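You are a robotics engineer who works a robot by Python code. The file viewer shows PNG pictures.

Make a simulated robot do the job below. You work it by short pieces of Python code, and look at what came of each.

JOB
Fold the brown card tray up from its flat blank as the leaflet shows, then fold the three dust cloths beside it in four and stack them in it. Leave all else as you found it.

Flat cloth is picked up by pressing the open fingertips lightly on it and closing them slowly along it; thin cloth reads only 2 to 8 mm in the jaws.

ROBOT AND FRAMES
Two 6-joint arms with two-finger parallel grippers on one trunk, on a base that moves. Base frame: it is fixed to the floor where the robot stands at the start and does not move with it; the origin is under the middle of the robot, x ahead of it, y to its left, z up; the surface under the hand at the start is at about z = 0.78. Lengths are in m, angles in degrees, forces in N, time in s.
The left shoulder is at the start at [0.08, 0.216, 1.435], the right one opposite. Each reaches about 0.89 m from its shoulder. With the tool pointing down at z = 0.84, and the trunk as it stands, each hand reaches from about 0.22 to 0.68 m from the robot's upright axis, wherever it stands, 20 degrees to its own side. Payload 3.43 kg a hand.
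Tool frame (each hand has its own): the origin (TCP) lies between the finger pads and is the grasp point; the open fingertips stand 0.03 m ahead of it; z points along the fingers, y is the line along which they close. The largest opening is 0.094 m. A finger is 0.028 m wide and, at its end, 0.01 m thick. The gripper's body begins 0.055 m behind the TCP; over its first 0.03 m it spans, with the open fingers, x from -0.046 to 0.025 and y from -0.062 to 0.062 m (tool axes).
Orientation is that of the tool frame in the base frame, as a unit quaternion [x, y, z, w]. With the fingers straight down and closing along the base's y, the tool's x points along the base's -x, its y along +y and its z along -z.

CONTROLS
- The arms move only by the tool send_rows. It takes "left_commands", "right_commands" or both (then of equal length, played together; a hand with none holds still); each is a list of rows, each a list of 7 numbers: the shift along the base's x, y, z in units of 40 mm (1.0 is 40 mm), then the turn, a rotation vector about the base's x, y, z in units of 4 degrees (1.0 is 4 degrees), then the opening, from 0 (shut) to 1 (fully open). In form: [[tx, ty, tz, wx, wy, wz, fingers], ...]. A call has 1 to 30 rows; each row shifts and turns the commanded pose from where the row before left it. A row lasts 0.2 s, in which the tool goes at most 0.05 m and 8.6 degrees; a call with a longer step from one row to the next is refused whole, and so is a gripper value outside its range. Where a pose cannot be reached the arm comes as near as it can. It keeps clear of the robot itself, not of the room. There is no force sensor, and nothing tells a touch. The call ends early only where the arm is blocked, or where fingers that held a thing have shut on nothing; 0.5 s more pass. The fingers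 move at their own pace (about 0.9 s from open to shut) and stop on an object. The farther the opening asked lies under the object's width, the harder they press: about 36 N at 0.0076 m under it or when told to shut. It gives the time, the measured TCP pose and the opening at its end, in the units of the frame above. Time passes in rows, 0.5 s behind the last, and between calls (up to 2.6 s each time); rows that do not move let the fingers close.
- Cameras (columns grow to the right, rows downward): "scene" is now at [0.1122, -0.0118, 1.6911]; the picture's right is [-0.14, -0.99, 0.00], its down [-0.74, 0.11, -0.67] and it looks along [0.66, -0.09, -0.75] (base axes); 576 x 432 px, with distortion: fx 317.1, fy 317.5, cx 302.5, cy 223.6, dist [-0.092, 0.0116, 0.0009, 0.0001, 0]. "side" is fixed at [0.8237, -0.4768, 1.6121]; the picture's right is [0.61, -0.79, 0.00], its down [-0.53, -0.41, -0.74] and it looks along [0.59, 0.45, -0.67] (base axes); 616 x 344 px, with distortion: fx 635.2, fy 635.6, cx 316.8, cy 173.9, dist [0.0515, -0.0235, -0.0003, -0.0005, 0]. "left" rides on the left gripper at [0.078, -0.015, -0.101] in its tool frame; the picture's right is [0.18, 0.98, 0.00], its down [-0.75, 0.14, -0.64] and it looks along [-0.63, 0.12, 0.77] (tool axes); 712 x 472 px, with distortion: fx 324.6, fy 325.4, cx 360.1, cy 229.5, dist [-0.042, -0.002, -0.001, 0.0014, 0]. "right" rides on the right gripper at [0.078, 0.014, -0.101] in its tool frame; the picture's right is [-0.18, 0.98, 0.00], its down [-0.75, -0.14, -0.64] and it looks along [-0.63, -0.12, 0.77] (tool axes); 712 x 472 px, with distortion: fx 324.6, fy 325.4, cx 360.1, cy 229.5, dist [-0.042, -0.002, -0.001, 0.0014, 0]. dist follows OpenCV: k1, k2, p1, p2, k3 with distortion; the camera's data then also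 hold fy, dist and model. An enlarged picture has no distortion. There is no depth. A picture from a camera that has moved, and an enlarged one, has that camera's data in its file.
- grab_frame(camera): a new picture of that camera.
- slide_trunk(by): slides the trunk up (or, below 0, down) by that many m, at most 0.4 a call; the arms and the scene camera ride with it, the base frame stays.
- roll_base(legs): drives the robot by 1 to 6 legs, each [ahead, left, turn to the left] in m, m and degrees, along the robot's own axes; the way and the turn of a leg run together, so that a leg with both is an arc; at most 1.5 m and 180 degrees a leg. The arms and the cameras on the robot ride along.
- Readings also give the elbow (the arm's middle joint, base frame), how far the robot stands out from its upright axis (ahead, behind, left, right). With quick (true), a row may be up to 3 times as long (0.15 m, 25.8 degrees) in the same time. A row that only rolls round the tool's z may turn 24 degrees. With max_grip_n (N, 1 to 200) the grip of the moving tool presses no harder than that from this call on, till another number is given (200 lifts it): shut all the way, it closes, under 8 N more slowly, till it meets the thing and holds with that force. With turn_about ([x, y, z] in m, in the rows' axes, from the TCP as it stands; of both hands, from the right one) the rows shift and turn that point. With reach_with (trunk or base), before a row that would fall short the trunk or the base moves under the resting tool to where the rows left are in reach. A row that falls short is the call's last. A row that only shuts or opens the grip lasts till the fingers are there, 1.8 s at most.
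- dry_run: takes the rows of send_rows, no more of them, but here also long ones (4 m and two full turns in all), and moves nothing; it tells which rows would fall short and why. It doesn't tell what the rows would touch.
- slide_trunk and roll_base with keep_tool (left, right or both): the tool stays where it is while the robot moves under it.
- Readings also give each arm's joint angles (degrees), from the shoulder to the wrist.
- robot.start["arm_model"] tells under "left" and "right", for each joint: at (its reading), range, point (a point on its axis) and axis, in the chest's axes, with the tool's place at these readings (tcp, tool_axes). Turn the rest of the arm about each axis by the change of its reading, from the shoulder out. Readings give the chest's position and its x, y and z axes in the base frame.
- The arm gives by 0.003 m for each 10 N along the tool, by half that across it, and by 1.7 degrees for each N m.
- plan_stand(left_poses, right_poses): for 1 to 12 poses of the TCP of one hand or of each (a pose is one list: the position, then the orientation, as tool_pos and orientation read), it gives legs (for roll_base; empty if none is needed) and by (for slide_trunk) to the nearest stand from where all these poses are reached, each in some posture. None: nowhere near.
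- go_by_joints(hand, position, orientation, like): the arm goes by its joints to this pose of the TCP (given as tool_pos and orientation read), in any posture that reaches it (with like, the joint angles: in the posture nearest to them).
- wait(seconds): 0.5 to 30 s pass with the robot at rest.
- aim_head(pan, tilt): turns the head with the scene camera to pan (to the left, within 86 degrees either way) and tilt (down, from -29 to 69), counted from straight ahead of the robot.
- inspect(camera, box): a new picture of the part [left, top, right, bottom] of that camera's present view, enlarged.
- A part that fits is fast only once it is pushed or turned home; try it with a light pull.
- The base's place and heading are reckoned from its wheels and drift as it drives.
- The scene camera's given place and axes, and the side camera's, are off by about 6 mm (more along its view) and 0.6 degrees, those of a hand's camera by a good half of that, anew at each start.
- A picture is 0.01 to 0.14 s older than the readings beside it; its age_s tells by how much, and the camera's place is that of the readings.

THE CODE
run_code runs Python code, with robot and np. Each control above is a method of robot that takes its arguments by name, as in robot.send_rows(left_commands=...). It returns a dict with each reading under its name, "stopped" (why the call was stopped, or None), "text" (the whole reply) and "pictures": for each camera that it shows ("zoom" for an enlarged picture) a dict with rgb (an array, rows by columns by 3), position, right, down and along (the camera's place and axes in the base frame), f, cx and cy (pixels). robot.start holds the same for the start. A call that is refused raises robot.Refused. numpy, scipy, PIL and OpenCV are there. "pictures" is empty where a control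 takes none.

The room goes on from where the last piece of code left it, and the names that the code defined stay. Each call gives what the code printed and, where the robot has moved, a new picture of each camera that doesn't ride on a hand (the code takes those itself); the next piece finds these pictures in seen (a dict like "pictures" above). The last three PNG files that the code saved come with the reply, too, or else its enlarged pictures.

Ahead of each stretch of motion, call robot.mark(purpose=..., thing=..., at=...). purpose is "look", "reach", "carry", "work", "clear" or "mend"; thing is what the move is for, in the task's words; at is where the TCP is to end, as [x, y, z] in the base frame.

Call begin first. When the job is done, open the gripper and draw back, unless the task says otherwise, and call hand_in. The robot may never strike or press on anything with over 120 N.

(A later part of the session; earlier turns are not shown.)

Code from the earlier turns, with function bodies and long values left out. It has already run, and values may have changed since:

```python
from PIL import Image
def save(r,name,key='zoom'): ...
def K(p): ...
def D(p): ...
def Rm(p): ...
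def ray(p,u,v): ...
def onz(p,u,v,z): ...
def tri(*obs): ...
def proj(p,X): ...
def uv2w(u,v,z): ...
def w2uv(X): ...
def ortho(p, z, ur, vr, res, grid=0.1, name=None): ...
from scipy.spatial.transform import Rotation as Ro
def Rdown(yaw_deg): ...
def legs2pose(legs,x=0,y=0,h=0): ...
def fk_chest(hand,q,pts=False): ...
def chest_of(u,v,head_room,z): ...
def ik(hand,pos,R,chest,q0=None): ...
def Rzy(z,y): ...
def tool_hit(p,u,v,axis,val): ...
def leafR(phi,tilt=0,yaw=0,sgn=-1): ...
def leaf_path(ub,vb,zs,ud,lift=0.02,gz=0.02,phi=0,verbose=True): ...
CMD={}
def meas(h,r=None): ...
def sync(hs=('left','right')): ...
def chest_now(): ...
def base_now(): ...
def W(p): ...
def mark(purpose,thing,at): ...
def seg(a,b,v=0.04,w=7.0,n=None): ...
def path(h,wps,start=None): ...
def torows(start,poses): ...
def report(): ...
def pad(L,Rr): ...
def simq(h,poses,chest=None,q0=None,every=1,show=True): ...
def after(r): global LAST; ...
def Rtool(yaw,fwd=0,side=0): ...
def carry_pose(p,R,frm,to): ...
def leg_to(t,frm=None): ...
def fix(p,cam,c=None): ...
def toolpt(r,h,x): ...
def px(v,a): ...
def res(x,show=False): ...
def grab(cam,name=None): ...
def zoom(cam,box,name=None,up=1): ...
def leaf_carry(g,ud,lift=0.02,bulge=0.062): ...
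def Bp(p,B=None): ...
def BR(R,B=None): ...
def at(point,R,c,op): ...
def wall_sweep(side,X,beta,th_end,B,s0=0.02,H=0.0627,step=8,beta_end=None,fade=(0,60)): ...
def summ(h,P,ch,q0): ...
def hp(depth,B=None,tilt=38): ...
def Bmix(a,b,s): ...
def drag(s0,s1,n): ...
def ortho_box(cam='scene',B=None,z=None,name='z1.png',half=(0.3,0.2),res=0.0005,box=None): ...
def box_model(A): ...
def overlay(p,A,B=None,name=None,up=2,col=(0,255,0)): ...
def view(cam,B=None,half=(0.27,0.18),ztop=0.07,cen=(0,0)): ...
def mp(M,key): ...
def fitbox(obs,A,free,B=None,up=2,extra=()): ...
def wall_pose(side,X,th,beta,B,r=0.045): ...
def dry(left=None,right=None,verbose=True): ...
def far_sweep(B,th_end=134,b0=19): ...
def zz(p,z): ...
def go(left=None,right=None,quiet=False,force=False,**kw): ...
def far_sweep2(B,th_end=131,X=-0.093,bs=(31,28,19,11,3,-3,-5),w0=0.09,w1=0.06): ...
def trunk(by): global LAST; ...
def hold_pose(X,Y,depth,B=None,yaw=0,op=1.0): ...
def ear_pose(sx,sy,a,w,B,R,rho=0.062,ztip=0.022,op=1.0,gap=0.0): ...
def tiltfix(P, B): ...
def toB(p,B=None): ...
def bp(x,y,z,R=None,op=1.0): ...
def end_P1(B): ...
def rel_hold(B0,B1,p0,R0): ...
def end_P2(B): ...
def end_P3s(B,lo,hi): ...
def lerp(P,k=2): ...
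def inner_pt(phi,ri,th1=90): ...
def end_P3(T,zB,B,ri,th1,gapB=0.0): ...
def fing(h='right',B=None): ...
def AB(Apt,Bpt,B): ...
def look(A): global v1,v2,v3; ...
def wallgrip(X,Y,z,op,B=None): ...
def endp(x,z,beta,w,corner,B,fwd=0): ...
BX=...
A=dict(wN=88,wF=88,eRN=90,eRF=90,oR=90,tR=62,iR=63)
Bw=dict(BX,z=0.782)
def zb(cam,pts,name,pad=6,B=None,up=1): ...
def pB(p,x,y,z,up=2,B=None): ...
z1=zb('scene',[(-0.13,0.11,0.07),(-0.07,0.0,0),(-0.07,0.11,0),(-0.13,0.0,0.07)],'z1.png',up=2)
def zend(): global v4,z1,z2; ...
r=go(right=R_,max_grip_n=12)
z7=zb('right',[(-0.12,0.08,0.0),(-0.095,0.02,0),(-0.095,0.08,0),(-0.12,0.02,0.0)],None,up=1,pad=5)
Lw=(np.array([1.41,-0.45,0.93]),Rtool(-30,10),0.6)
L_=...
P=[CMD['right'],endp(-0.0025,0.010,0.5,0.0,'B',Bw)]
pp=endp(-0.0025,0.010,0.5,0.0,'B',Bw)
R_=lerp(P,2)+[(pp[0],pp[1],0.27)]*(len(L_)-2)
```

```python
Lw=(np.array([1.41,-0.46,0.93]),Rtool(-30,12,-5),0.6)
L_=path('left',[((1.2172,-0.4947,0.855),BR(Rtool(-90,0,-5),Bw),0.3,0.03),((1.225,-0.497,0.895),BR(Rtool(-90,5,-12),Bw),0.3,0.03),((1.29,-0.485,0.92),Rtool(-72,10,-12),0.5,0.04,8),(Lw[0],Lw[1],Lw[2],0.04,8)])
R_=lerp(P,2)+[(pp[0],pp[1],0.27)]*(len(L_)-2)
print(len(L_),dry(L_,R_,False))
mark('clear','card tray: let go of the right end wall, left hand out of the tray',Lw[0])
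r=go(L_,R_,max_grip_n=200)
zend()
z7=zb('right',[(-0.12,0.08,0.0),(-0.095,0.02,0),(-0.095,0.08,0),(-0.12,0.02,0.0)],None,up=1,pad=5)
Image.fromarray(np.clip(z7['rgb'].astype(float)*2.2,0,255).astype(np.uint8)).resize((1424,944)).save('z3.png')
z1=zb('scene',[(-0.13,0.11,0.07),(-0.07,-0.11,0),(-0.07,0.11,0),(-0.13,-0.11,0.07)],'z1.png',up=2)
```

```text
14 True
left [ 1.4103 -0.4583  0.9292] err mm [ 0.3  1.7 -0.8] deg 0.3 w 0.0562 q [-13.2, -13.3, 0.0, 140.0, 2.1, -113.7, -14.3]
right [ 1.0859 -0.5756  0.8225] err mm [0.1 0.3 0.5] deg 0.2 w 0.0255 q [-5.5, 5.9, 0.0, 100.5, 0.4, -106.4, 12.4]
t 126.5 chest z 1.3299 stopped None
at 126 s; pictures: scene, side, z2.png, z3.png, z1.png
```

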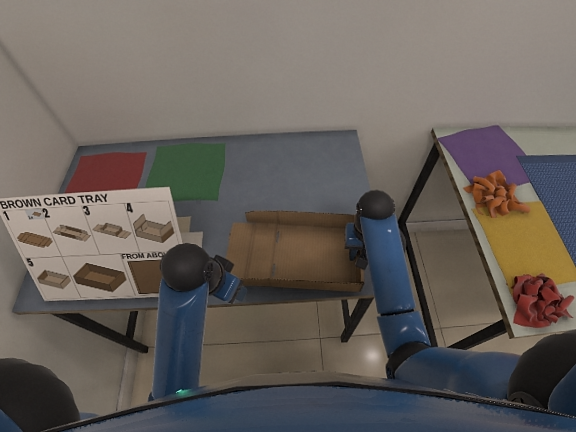

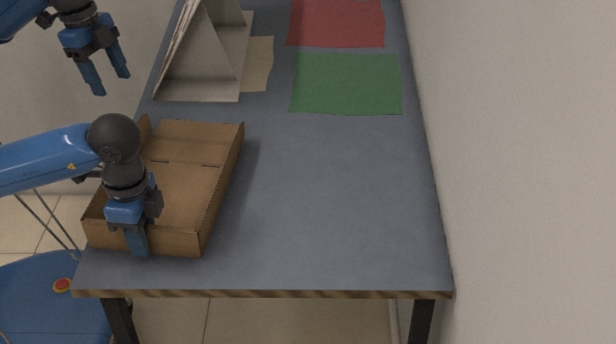

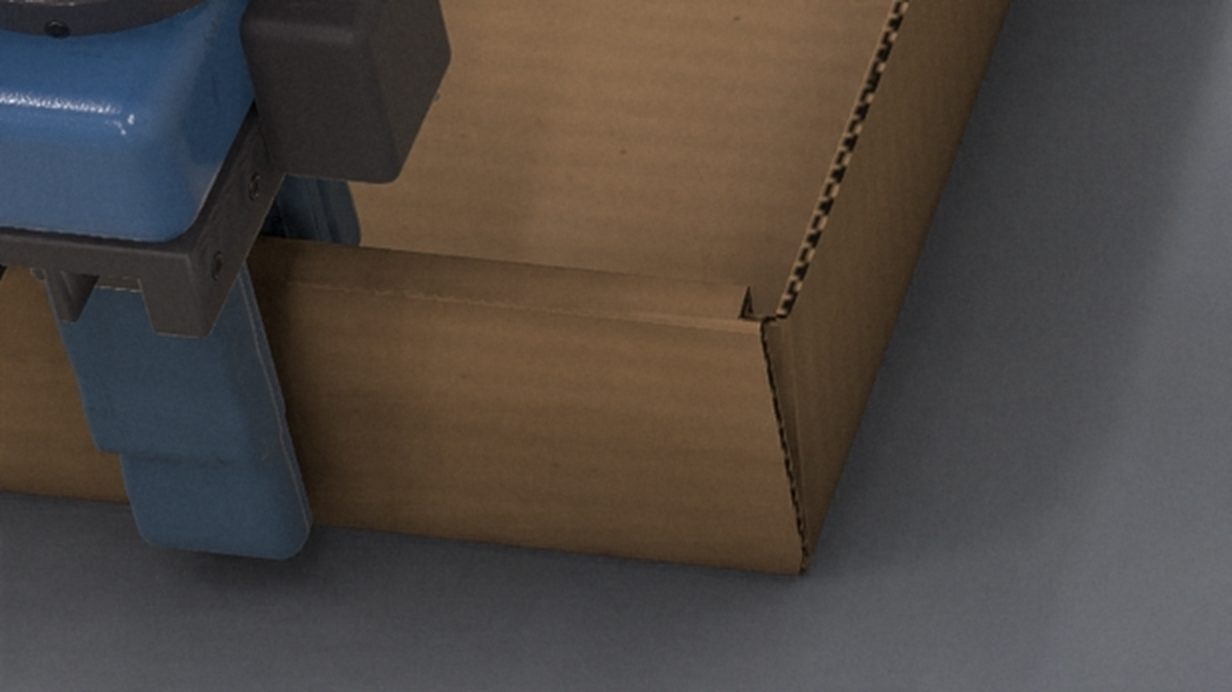

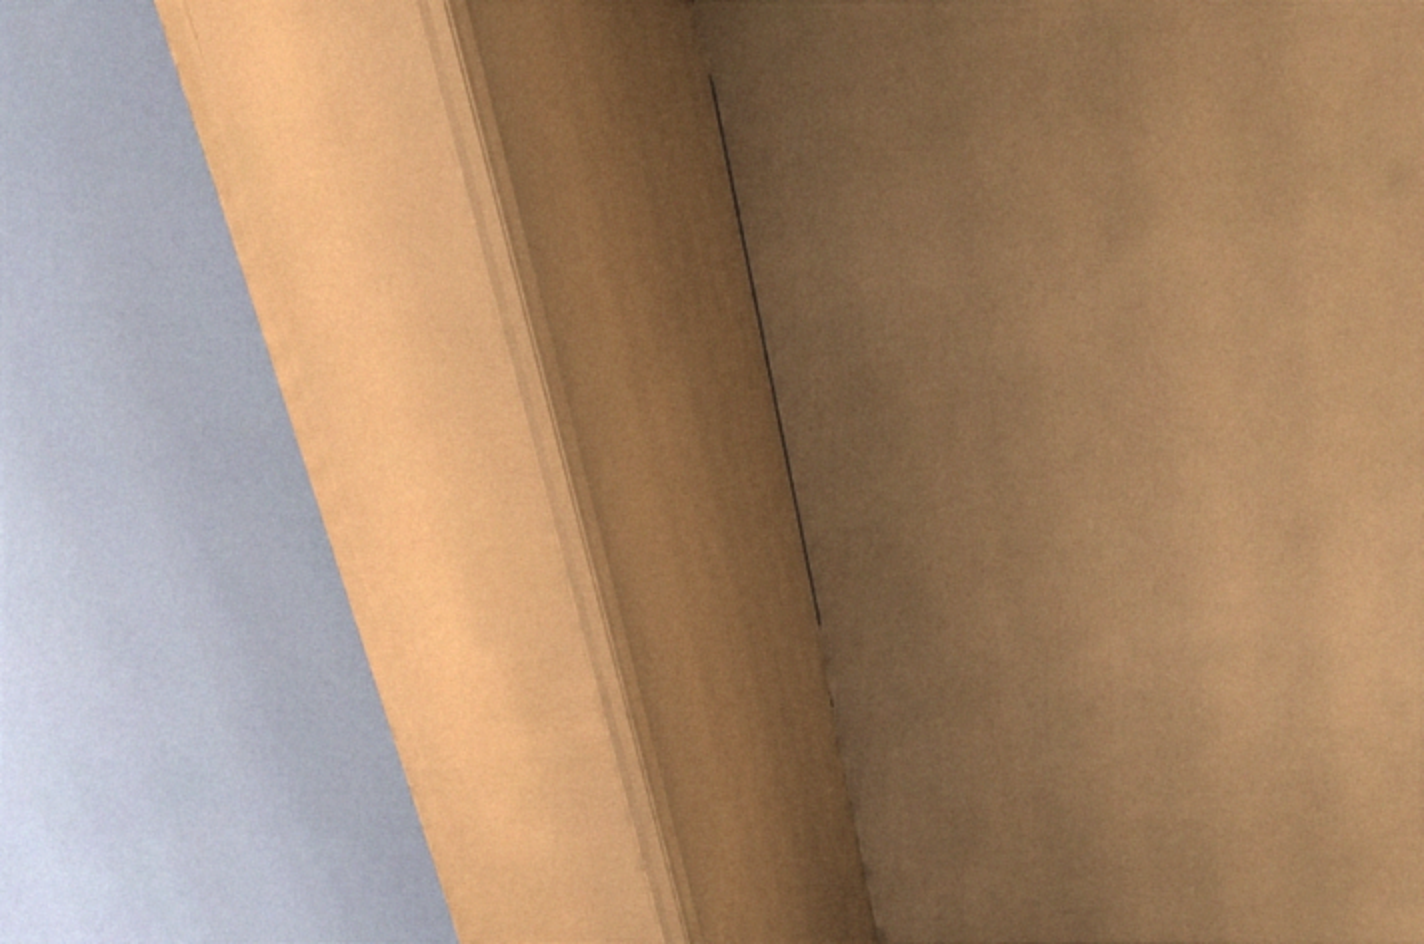

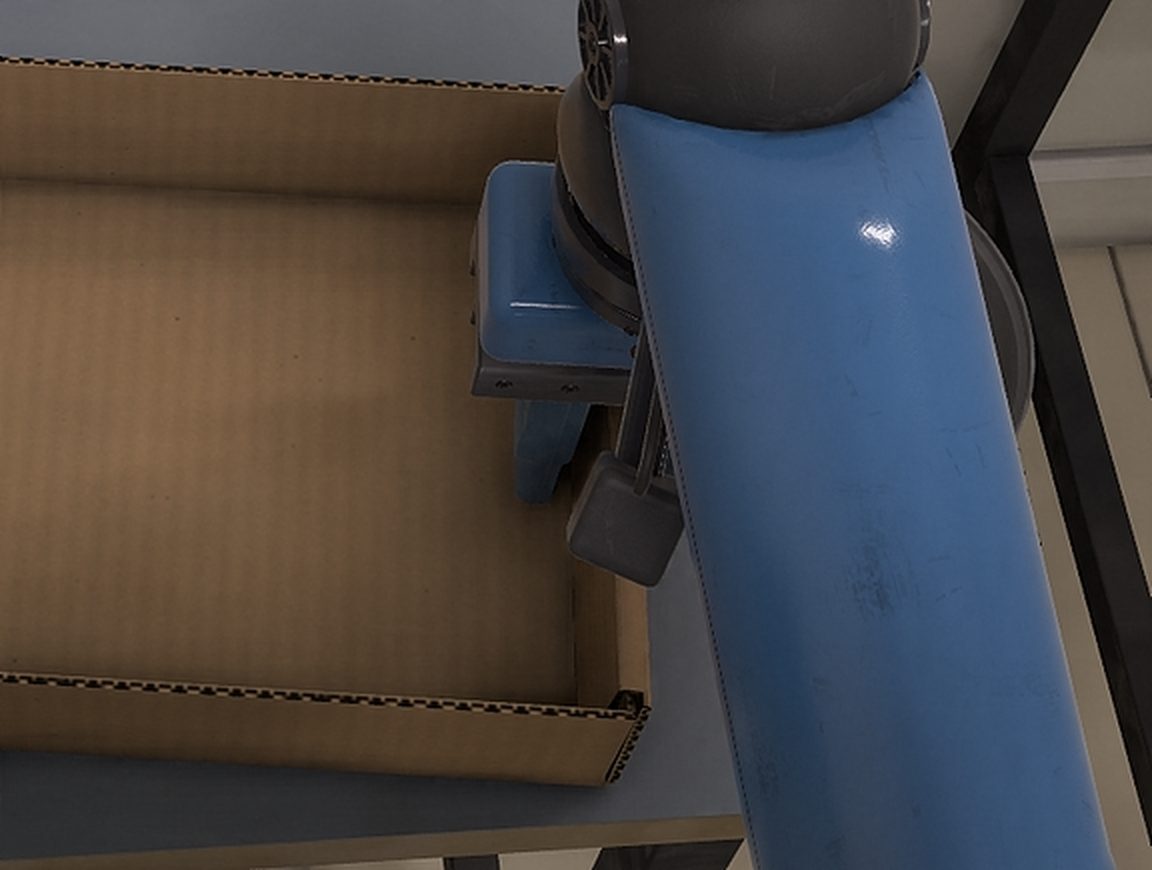

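```python
v3=grab('left'); overlay(v3,dict(A,tR=90,iR=90),BX,'z1.png',1.5)
z7=zb('left',[(-0.115,-0.095,0.0),(-0.105,-0.02,0),(-0.105,-0.095,0.012),(-0.115,-0.02,0.012)],None,up=1,pad=5)
Image.fromarray(np.clip(z7['rgb'].astype(float)*2.0,0,255).astype(np.uint8)).resize((1424,944),Image.LANCZOS).save('z2.png')
z8=zb('left',[(-0.12,-0.10,0.06),(-0.105,-0.07,0.06),(-0.105,-0.10,0.072),(-0.12,-0.07,0.072)],None,up=1,pad=5)
Image.fromarray(np.clip(z8['rgb'].astype(float)*2.0,0,255).astype(np.uint8)).resize((1424,944),Image.LANCZOS).save('z3.png')
```

```text
at 126 s; pictures: z1.png, z2.png, z3.png
```

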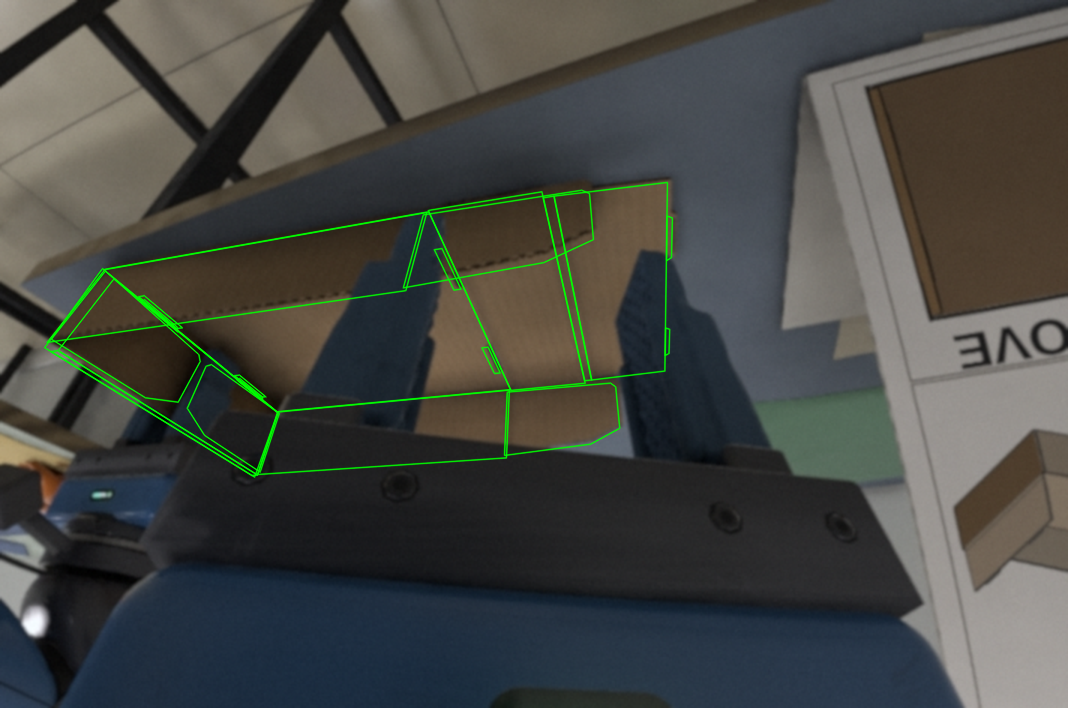

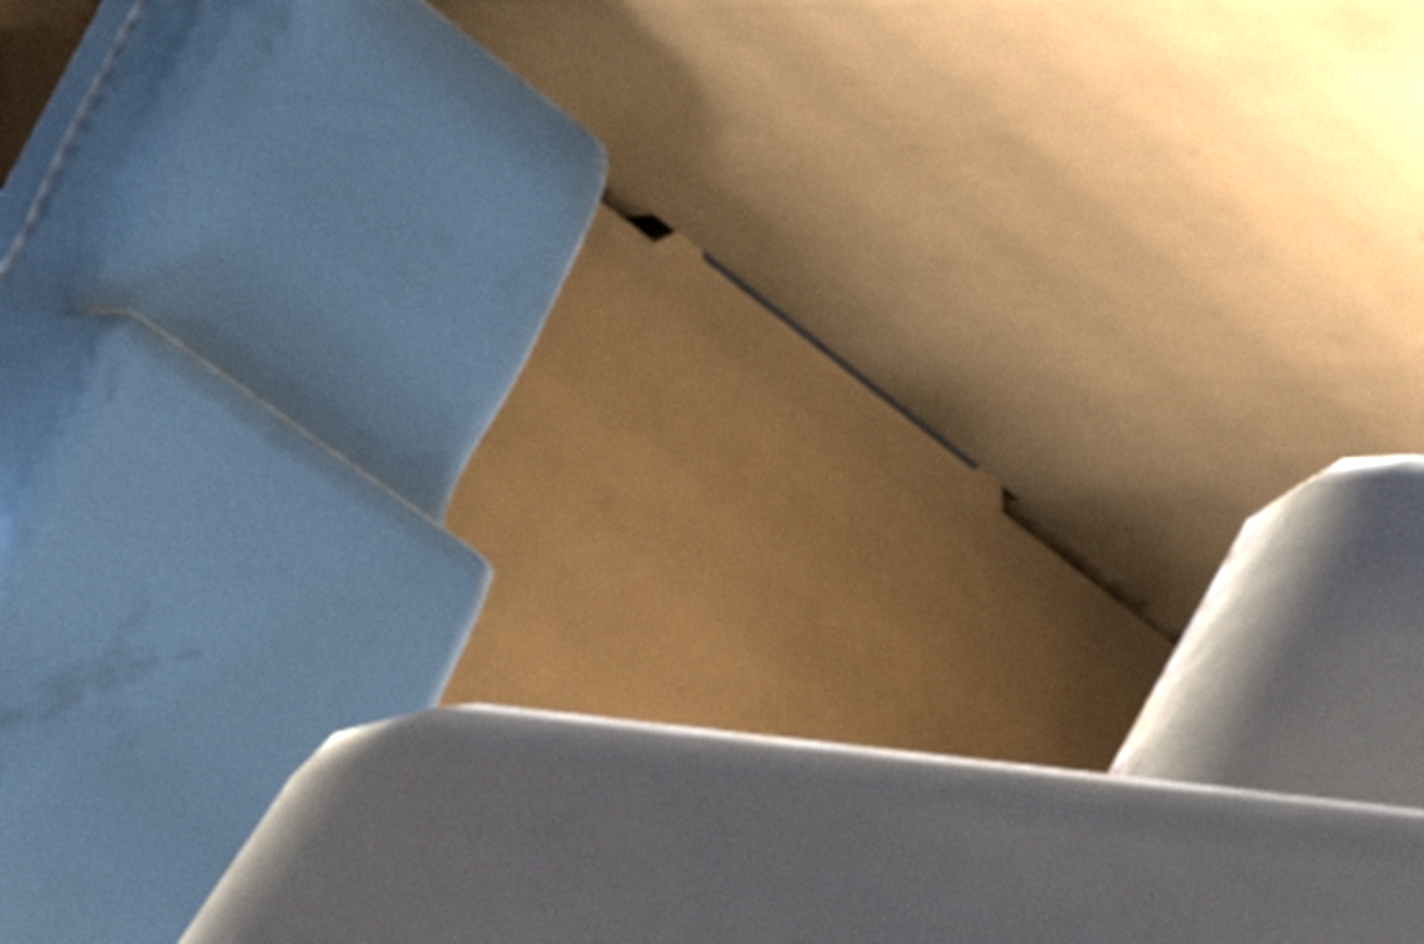

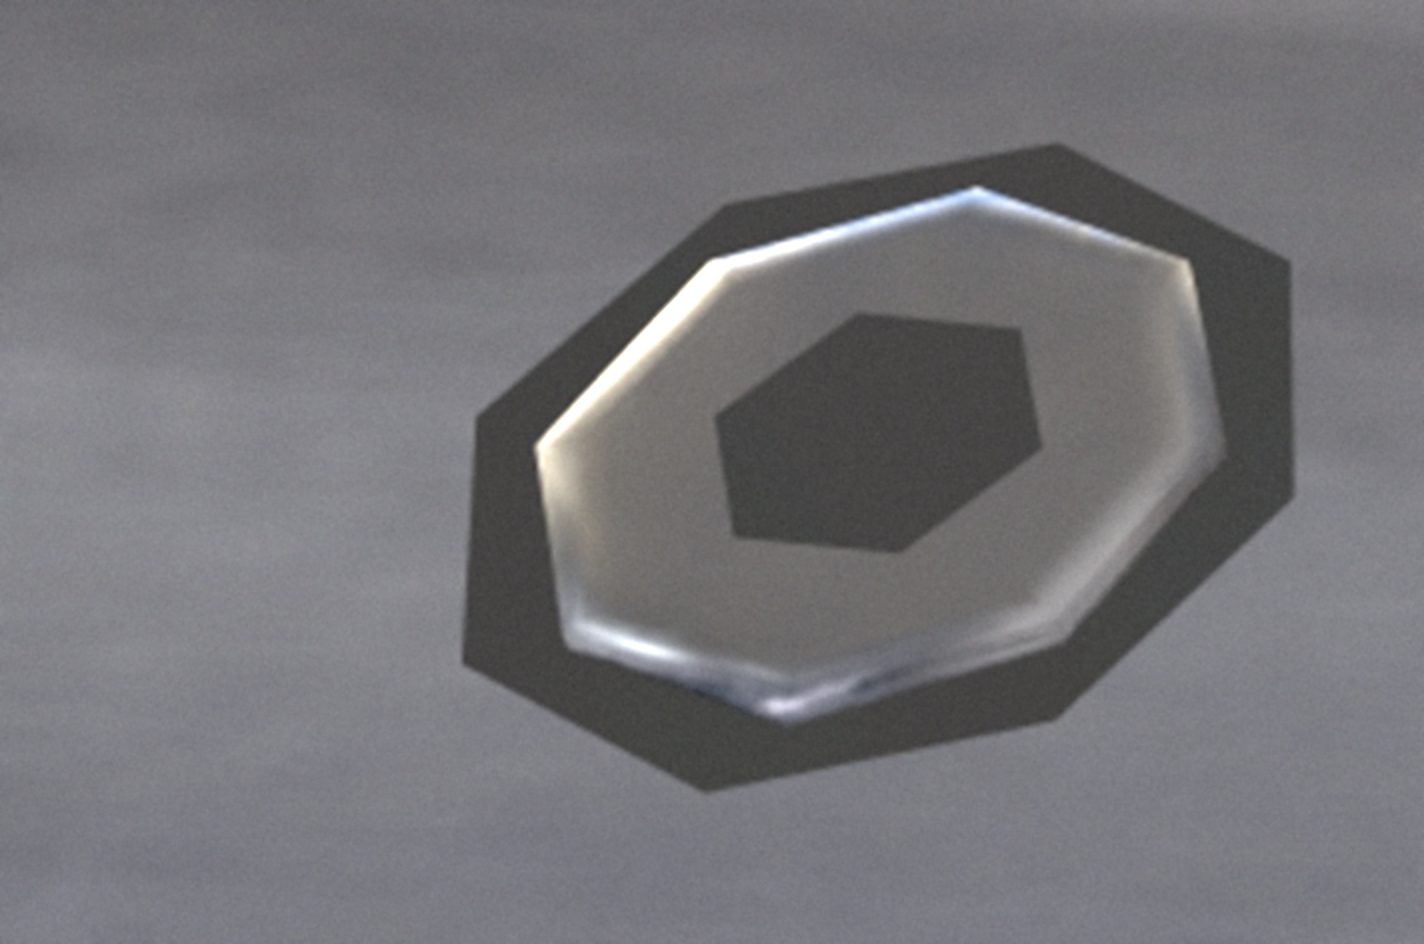

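```python
zL0=z7
Rv=BR(Rtool(0),Bw); pw=np.array([1.0863,-0.5759,0.0]); ex=Bp([1,0,0],Bw)-Bp([0,0,0],Bw)
R_=path('right',[(zz(pw,0.886),Rv,0.27,0.035),(zz(pw+0.002*ex,0.889),Rv,0.0,0.04,7,1),(zz(pw+0.003*ex,0.887),Rv,0.0,0.04,7,2),(zz(pw+0.003*ex,0.870),Rv,0.0,0.04,7,3)])
mark('work','card tray: press the top of the right end wall down',R_[-1][0])
r=go(right=R_); print(r['text'][:120]); print(r.keys())
def ltab(name,Y0=-0.095,Y1=-0.02):
    z=zb('left',[(-0.115,Y0,0.0),(-0.105,Y1,0),(-0.105,Y0,0.012),(-0.115,Y1,0.012)],None,up=1,pad=5)
    Image.fromarray(np.clip(z['rgb'].astype(float)*2.0,0,255).astype(np.uint8)).resize((1424,944),Image.LANCZOS).save(name); return z
zend(); zL1=ltab('z3.png')
```

```text
dry: right hand would fall short: row 2 (row 2: joint 5 at its end (1 is at the shoulder); short by 0.012 m and 0.0 degrees; another posture of the arm reaches the last pose; with reach_with the robot looks for a place from which the rows are in reach)
Traceback (most recent call last):
  File "code97", line 5, in <module>
    r=go(right=R_); print(r['text'][:120]); print(r.keys())
  File "code45", line 7, in go
    if not force and not dry(left,right,False): raise RuntimeError('dry run failed')
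                                                ^^^^^^^^^^^^^^^^^^^^^^^^^^^^^^^^^^^^
RuntimeError: dry run failed
at 126 s; pictures: scene, side
```

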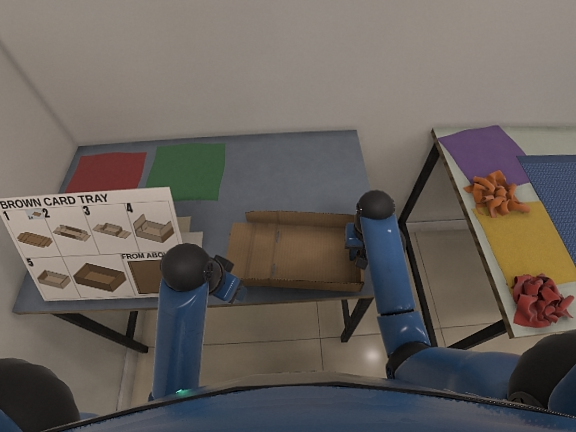

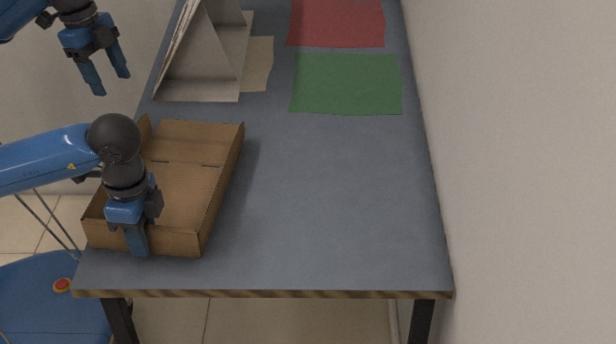

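```python
Rv=BR(Rtool(0,6),Bw); ey=Bp([0,1,0],Bw)-Bp([0,0,0],Bw); pw2=pw+0.005*ey
R_=path('right',[(zz(pw2,0.887),Rv,0.27,0.035),(zz(pw2+0.002*ex,0.890),Rv,0.0,0.04,7,1),(zz(pw2+0.003*ex,0.888),Rv,0.0,0.04,7,2),(zz(pw2+0.003*ex,0.871),Rv,0.0,0.04,7,3)])
mark('work','card tray: press the top of the right end wall down',R_[-1][0])
r=go(right=R_); print(r['text'][:120]); print(r.keys())
def ltab(name,Y0=-0.095,Y1=-0.02):
    z=zb('left',[(-0.115,Y0,0.0),(-0.105,Y1,0),(-0.105,Y0,0.012),(-0.115,Y1,0.012)],None,up=1,pad=5)
    Image.fromarray(np.clip(z['rgb'].astype(float)*2.0,0,255).astype(np.uint8)).resize((1424,944),Image.LANCZOS).save(name); return z
zend(); zL1=ltab('z3.png')
```

```text
left [ 1.4103 -0.4577  0.9301] err mm [0.3 2.3 0.1] deg 0.2 w 0.0562 q [-13.3, -13.2, 0.0, 139.9, 2.0, -113.7, -14.4]
right [ 1.09   -0.5712  0.8776] err mm [0.1 0.1 6.6] deg 0.6 w 0.0 q [-7.2, 4.3, 0.0, 112.3, -1.8, -110.4, 13.2]
t 128.3 chest z 1.3302 stopped None
t: 128.3
left_tool_pos: [1.4018, 0.4832, 0.9301]
left_orientation: [0.654, 0.747, -0.064, 0.095]
left_grip_width: 0.0562
dict_keys(['stopped', 'text', 't', 'left_tool_pos', 'left_orientation', 'left_grip_width', 'left_joint angles', 'left_elbow', 'right_tool_pos', 'right_orientation', 'right_grip_width', 'right_joint angles', 'right_elbow', "right joints allow a turn about the tool's z of", 'trunk travel left (down, up)', 'robot x, y, heading', 'stands out', 'chest position', 'chest axes', 'head pan, tilt', 'pictures'])
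at 129 s; pictures: scene, side, z1.png, z2.png, z3.png
```

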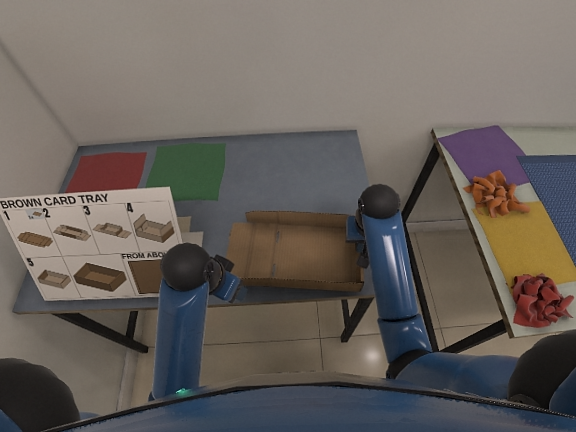

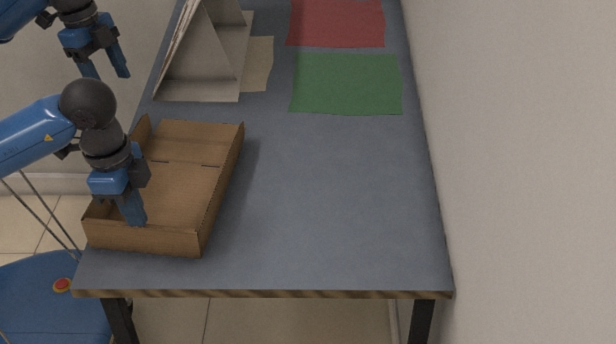

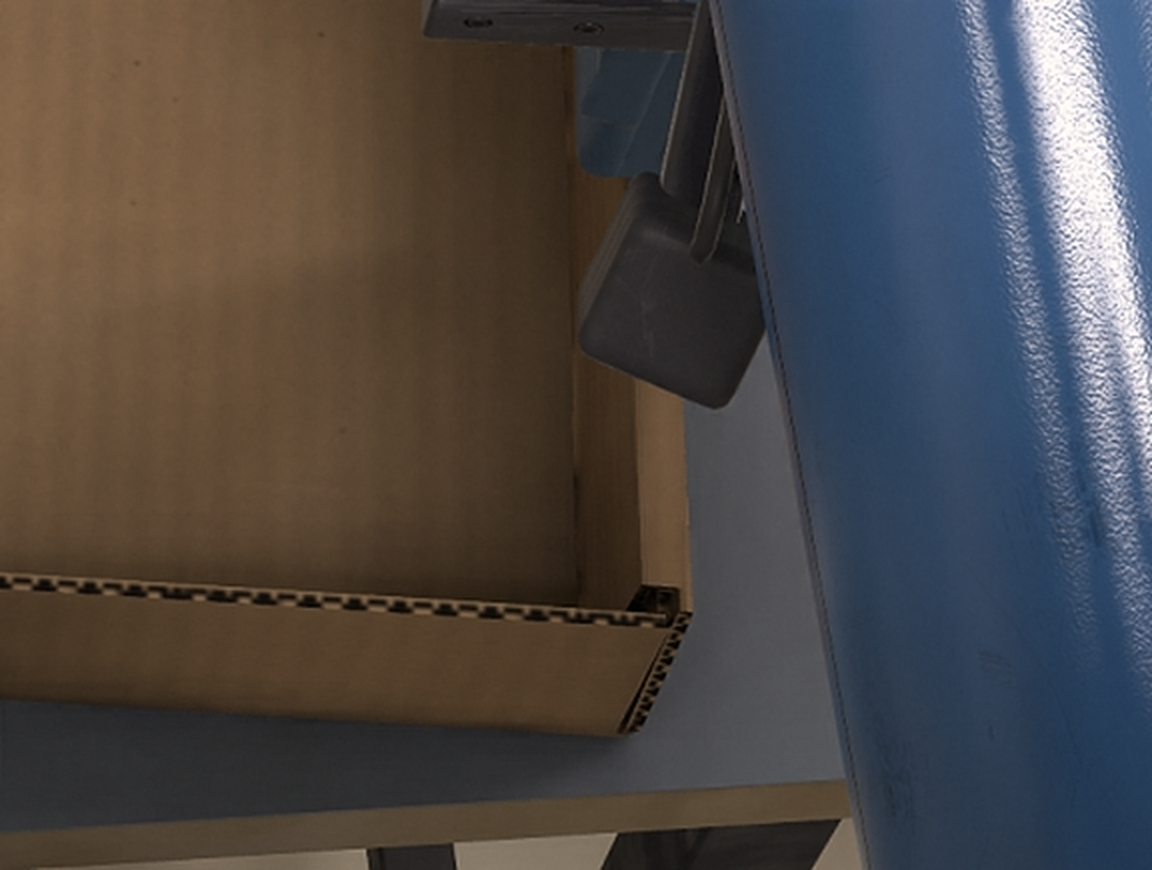

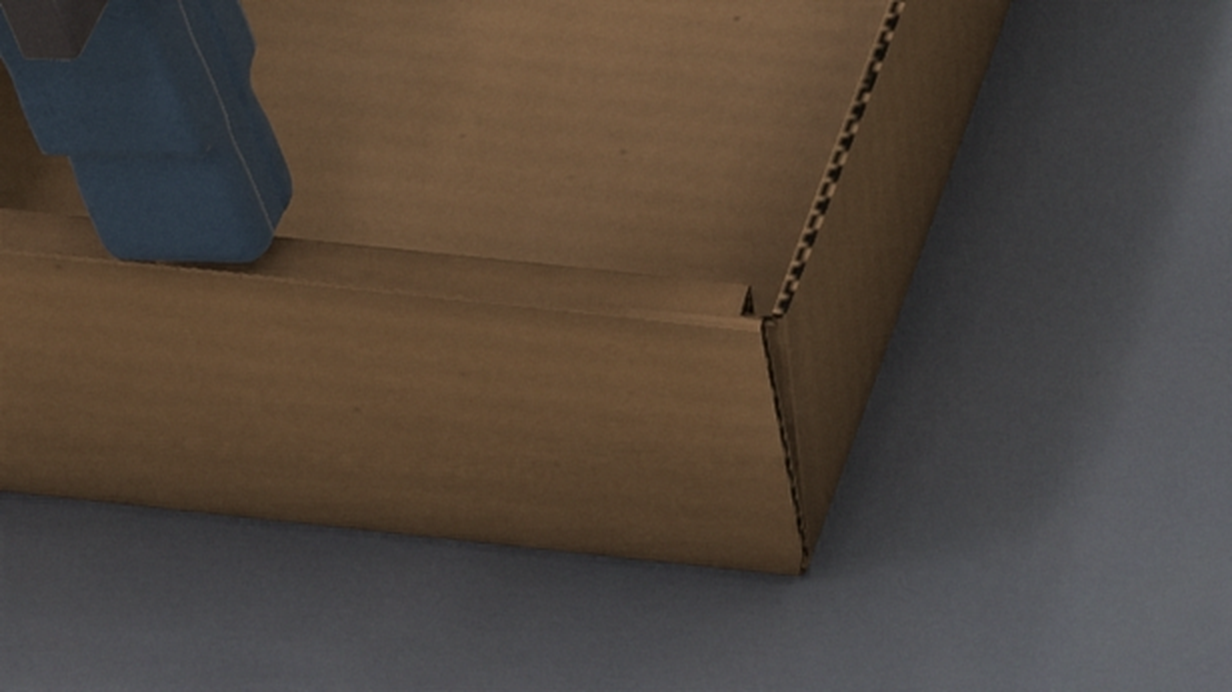

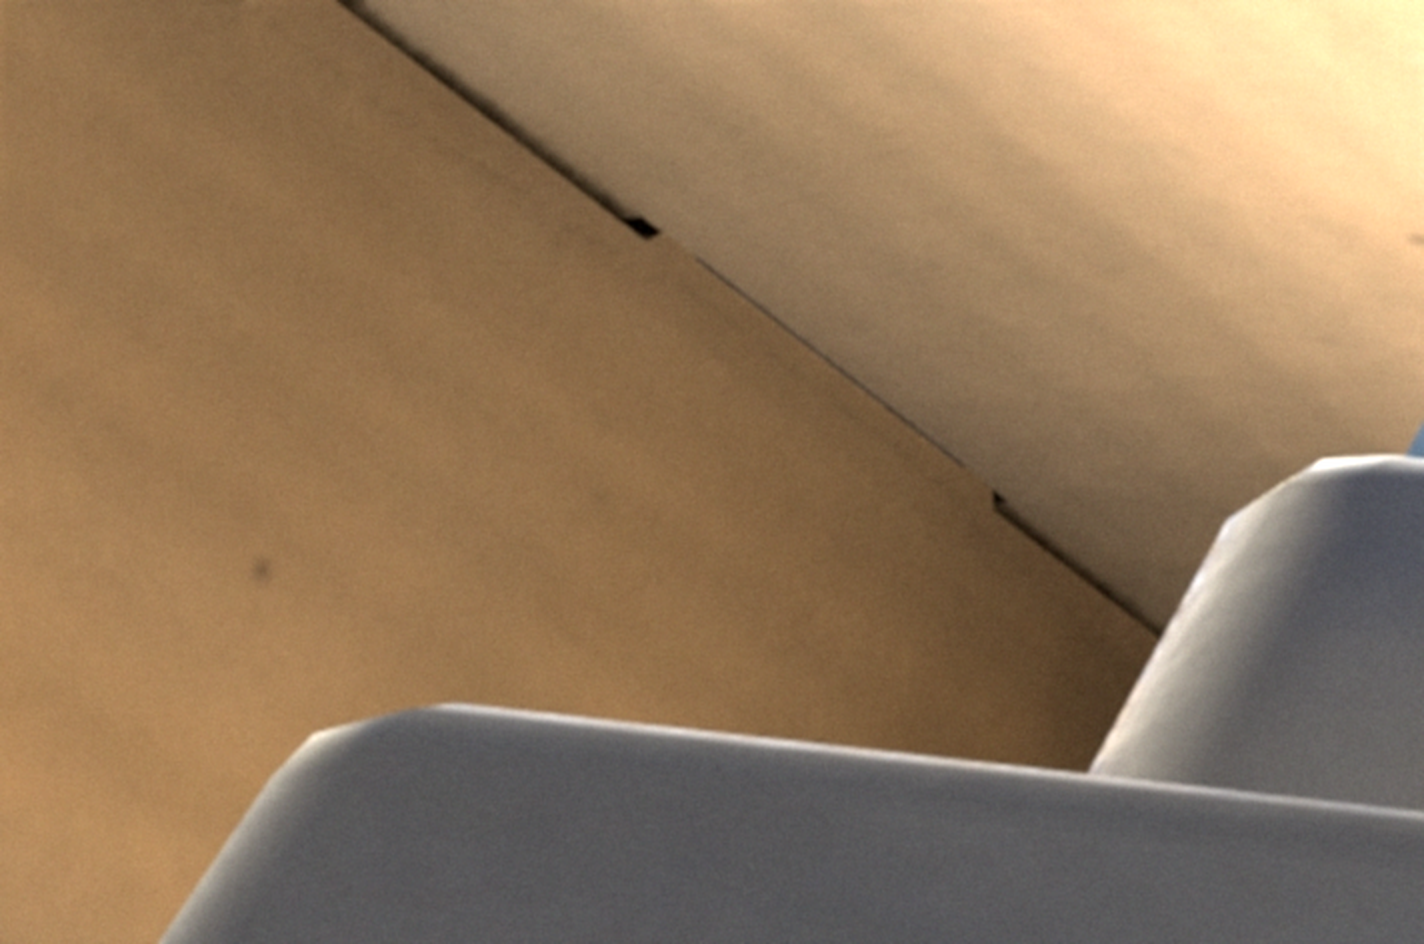

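```python
import linecache
Rv0=BR(Rtool(0),Bw)
G_=path('right',[(zz(pw2+0.002*ex,0.888),Rv,0.15,0.04,7,1),(zz(pw2,0.890),Rv,0.36,0.04,7,1),(zz(pw2,0.888),Rv,0.36,0.04,7,1),(zz(pw,0.858),BR(Rtool(0,2),Bw),0.34,0.04,7,1),(zz(pw,0.832),Rv0,0.28,0.04,7,1),(zz(pw,0.830),Rv0,0.0,0.04,7,1)])
c0=pw+0.1135*ex; c1=np.array([1.19,-0.59,0]); dyaw=180+(-8-Bw['yaw'])
def turn_path(n=23):
    out=[]
    for k in range(1,n+1):
        s=k/n; s=np.interp(s,[0,1/n,1-1/n,1],[0,0.55/n,1-0.55/n,1])
        Rz=Ro.from_euler('z',dyaw*s,degrees=True); c=c0+(c1-c0)*s+np.array([0,-0.05,0])*np.sin(np.pi*s)
        out.append((zz(c-Rz.apply(0.1135*ex),0.840),Rz*Rv0,0.0))
    return out
T_=turn_path(); T_=[(zz(pw,0.838),Rv0,0.0)]+T_+[(zz(T_[-1][0],0.833),T_[-1][1],0.0),(zz(T_[-1][0],0.8295),T_[-1][1],0.0)]
summ('right',G_+T_,chest_now(),None)
print(dry(None,G_,False))
```

```text
j1 -31.0 -5.0 j4 48.0 114.0 j5 -2.0 0.0 j6 -113.0 -89.0 j7 -141.0 13.0 maxerr 0.0
True
at 129 s; pictures: scene, side
```

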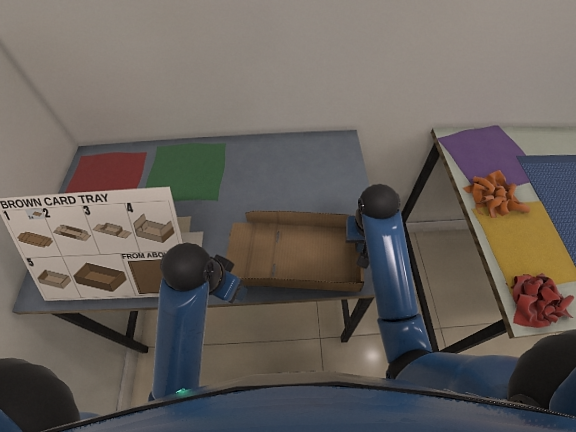

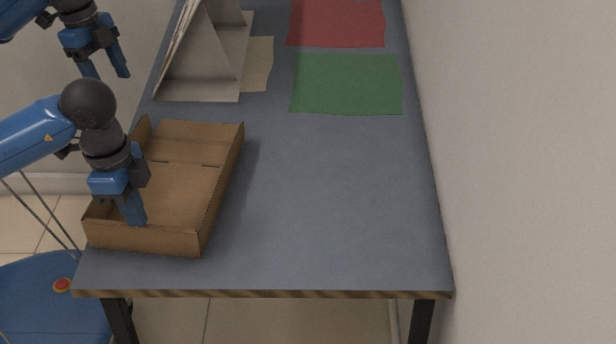

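```python
mark('reach','finished end wall of the card tray',G_[-1][0])
r=go(right=G_+[G_[-1]]*2,max_grip_n=15)
assert 0.011<meas('right')[2]<0.017
zL2=ltab('z3.png')
mark('carry','card tray: turn it half round',T_[-1][0])
r=go(right=T_)
BX=dict(u=1.19,v=-0.59,yaw=-8.0,z=0.7808)
A=dict(wN=89,wF=89,eLN=90,eLF=90,oL=90,tL=90,iL=90)
v1=view('scene'); v2=view('side'); overlay(v1,A,BX,'z1.png'); overlay(v2,A,BX,'z2.png');
```

```text
left [ 1.4099 -0.459   0.9297] err mm [-0.1  1.  -0.3] deg 0.2 w 0.0562 q [-13.3, -13.1, 0.0, 140.0, 2.0, -113.8, -14.4]
right [ 1.0864 -0.5761  0.8303] err mm [ 0.1 -0.2  0.3] deg 0.4 w 0.0137 q [-5.8, 6.3, 0.0, 101.5, -0.1, -107.8, 12.4]
t 130.6 chest z 1.3299 stopped None
left [ 1.4099 -0.459   0.9298] err mm [-0.1  1.  -0.2] deg 0.2 w 0.0562 q [-13.3, -13.1, 0.0, 140.0, 2.0, -113.8, -14.4]
right [ 1.3024 -0.6058  0.8305] err mm [-0.  0.  1.] deg 0.2 w 0.0133 q [-31.6, 21.9, 0.0, 79.7, 0.1, -101.9, -141.2]
t 136.2 chest z 1.3299 stopped None
at 136 s; pictures: scene, side, z3.png, z1.png, z2.png
```

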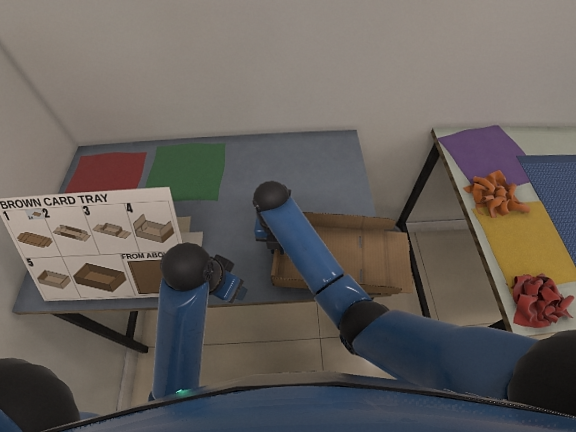

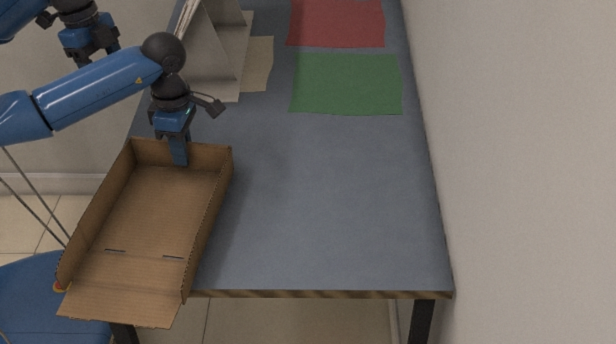

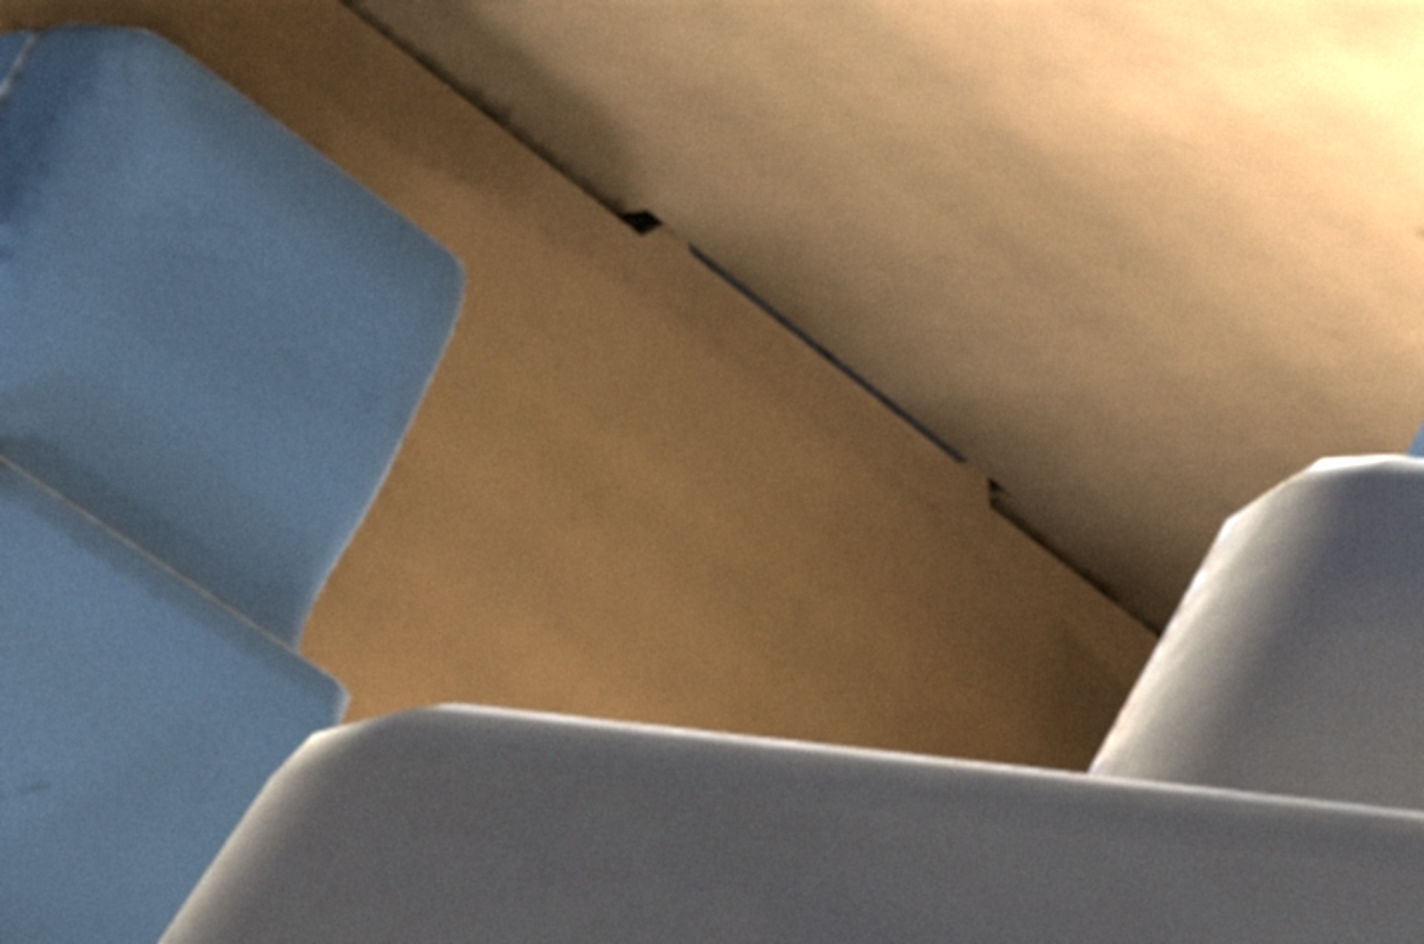

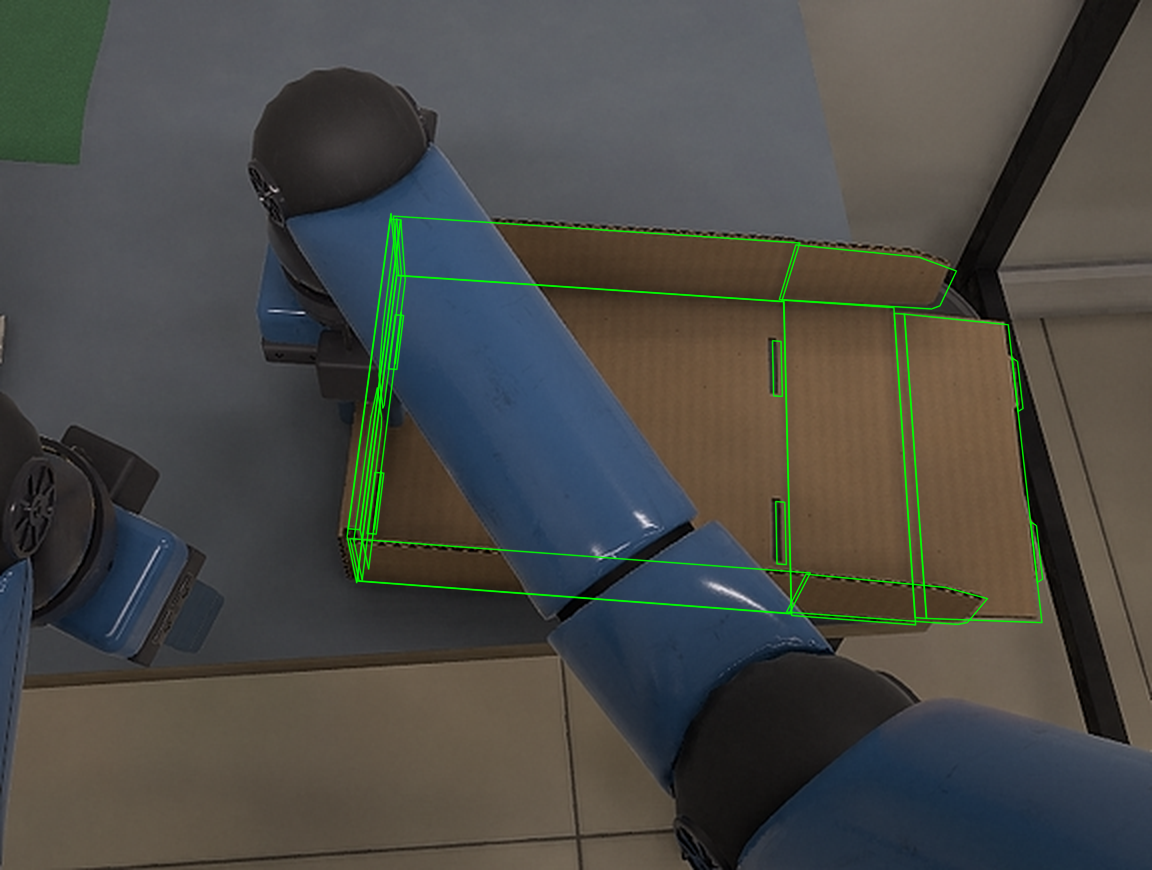

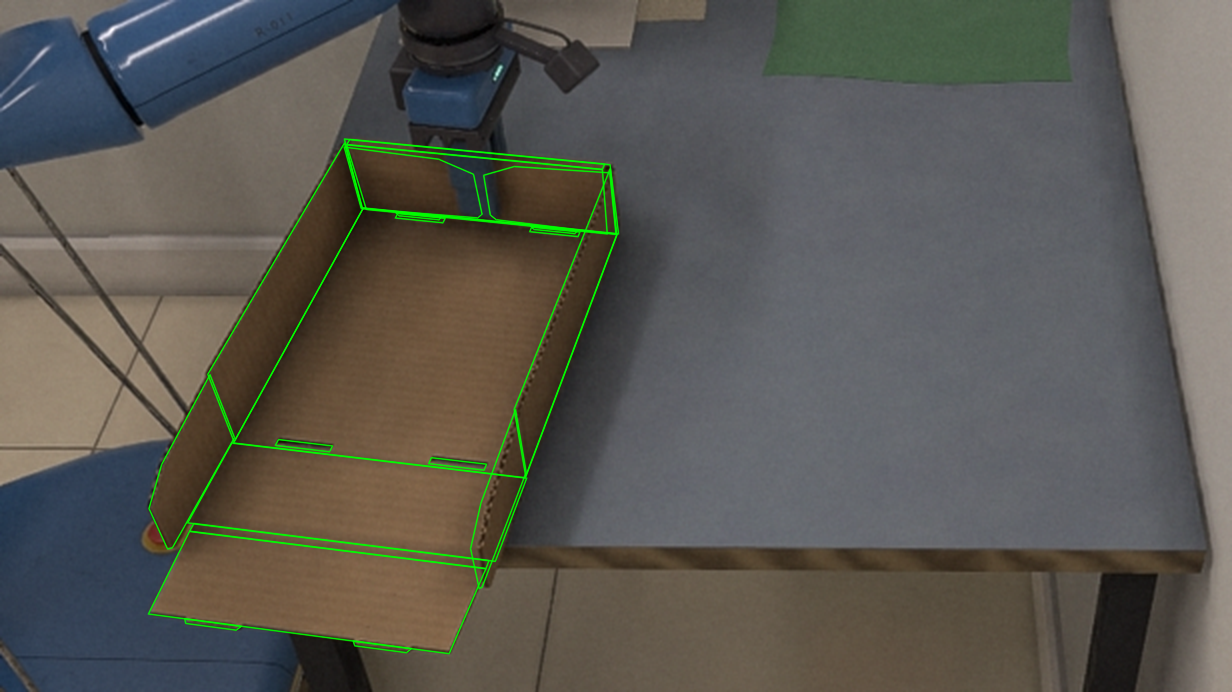

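```python
def bright(z,name,k=1.8,up=2):
    im=Image.fromarray(np.clip(z['rgb'].astype(float)*k,0,255).astype(np.uint8)); im.resize((im.size[0]*up,im.size[1]*up),Image.LANCZOS).save(name)
za=zb('side',[(0.11,-0.08,0.0),(0.11,-0.02,0),(0.11,-0.08,0.015),(0.10,-0.02,0.0)],None,pad=4); bright(za,'z1.png')
zc=zb('side',[(-0.255,-0.08,0.0),(-0.255,-0.02,0),(-0.235,-0.08,0.0),(-0.235,-0.02,0.0)],None,pad=4); bright(zc,'z2.png')
zd=zb('scene',[(-0.26,-0.08,0.0),(-0.26,-0.02,0),(-0.235,-0.08,0.0),(-0.235,-0.02,0.0)],None,pad=4); bright(zd,'z3.png')
```

```text
at 136 s; pictures: z1.png, z2.png, z3.png
```

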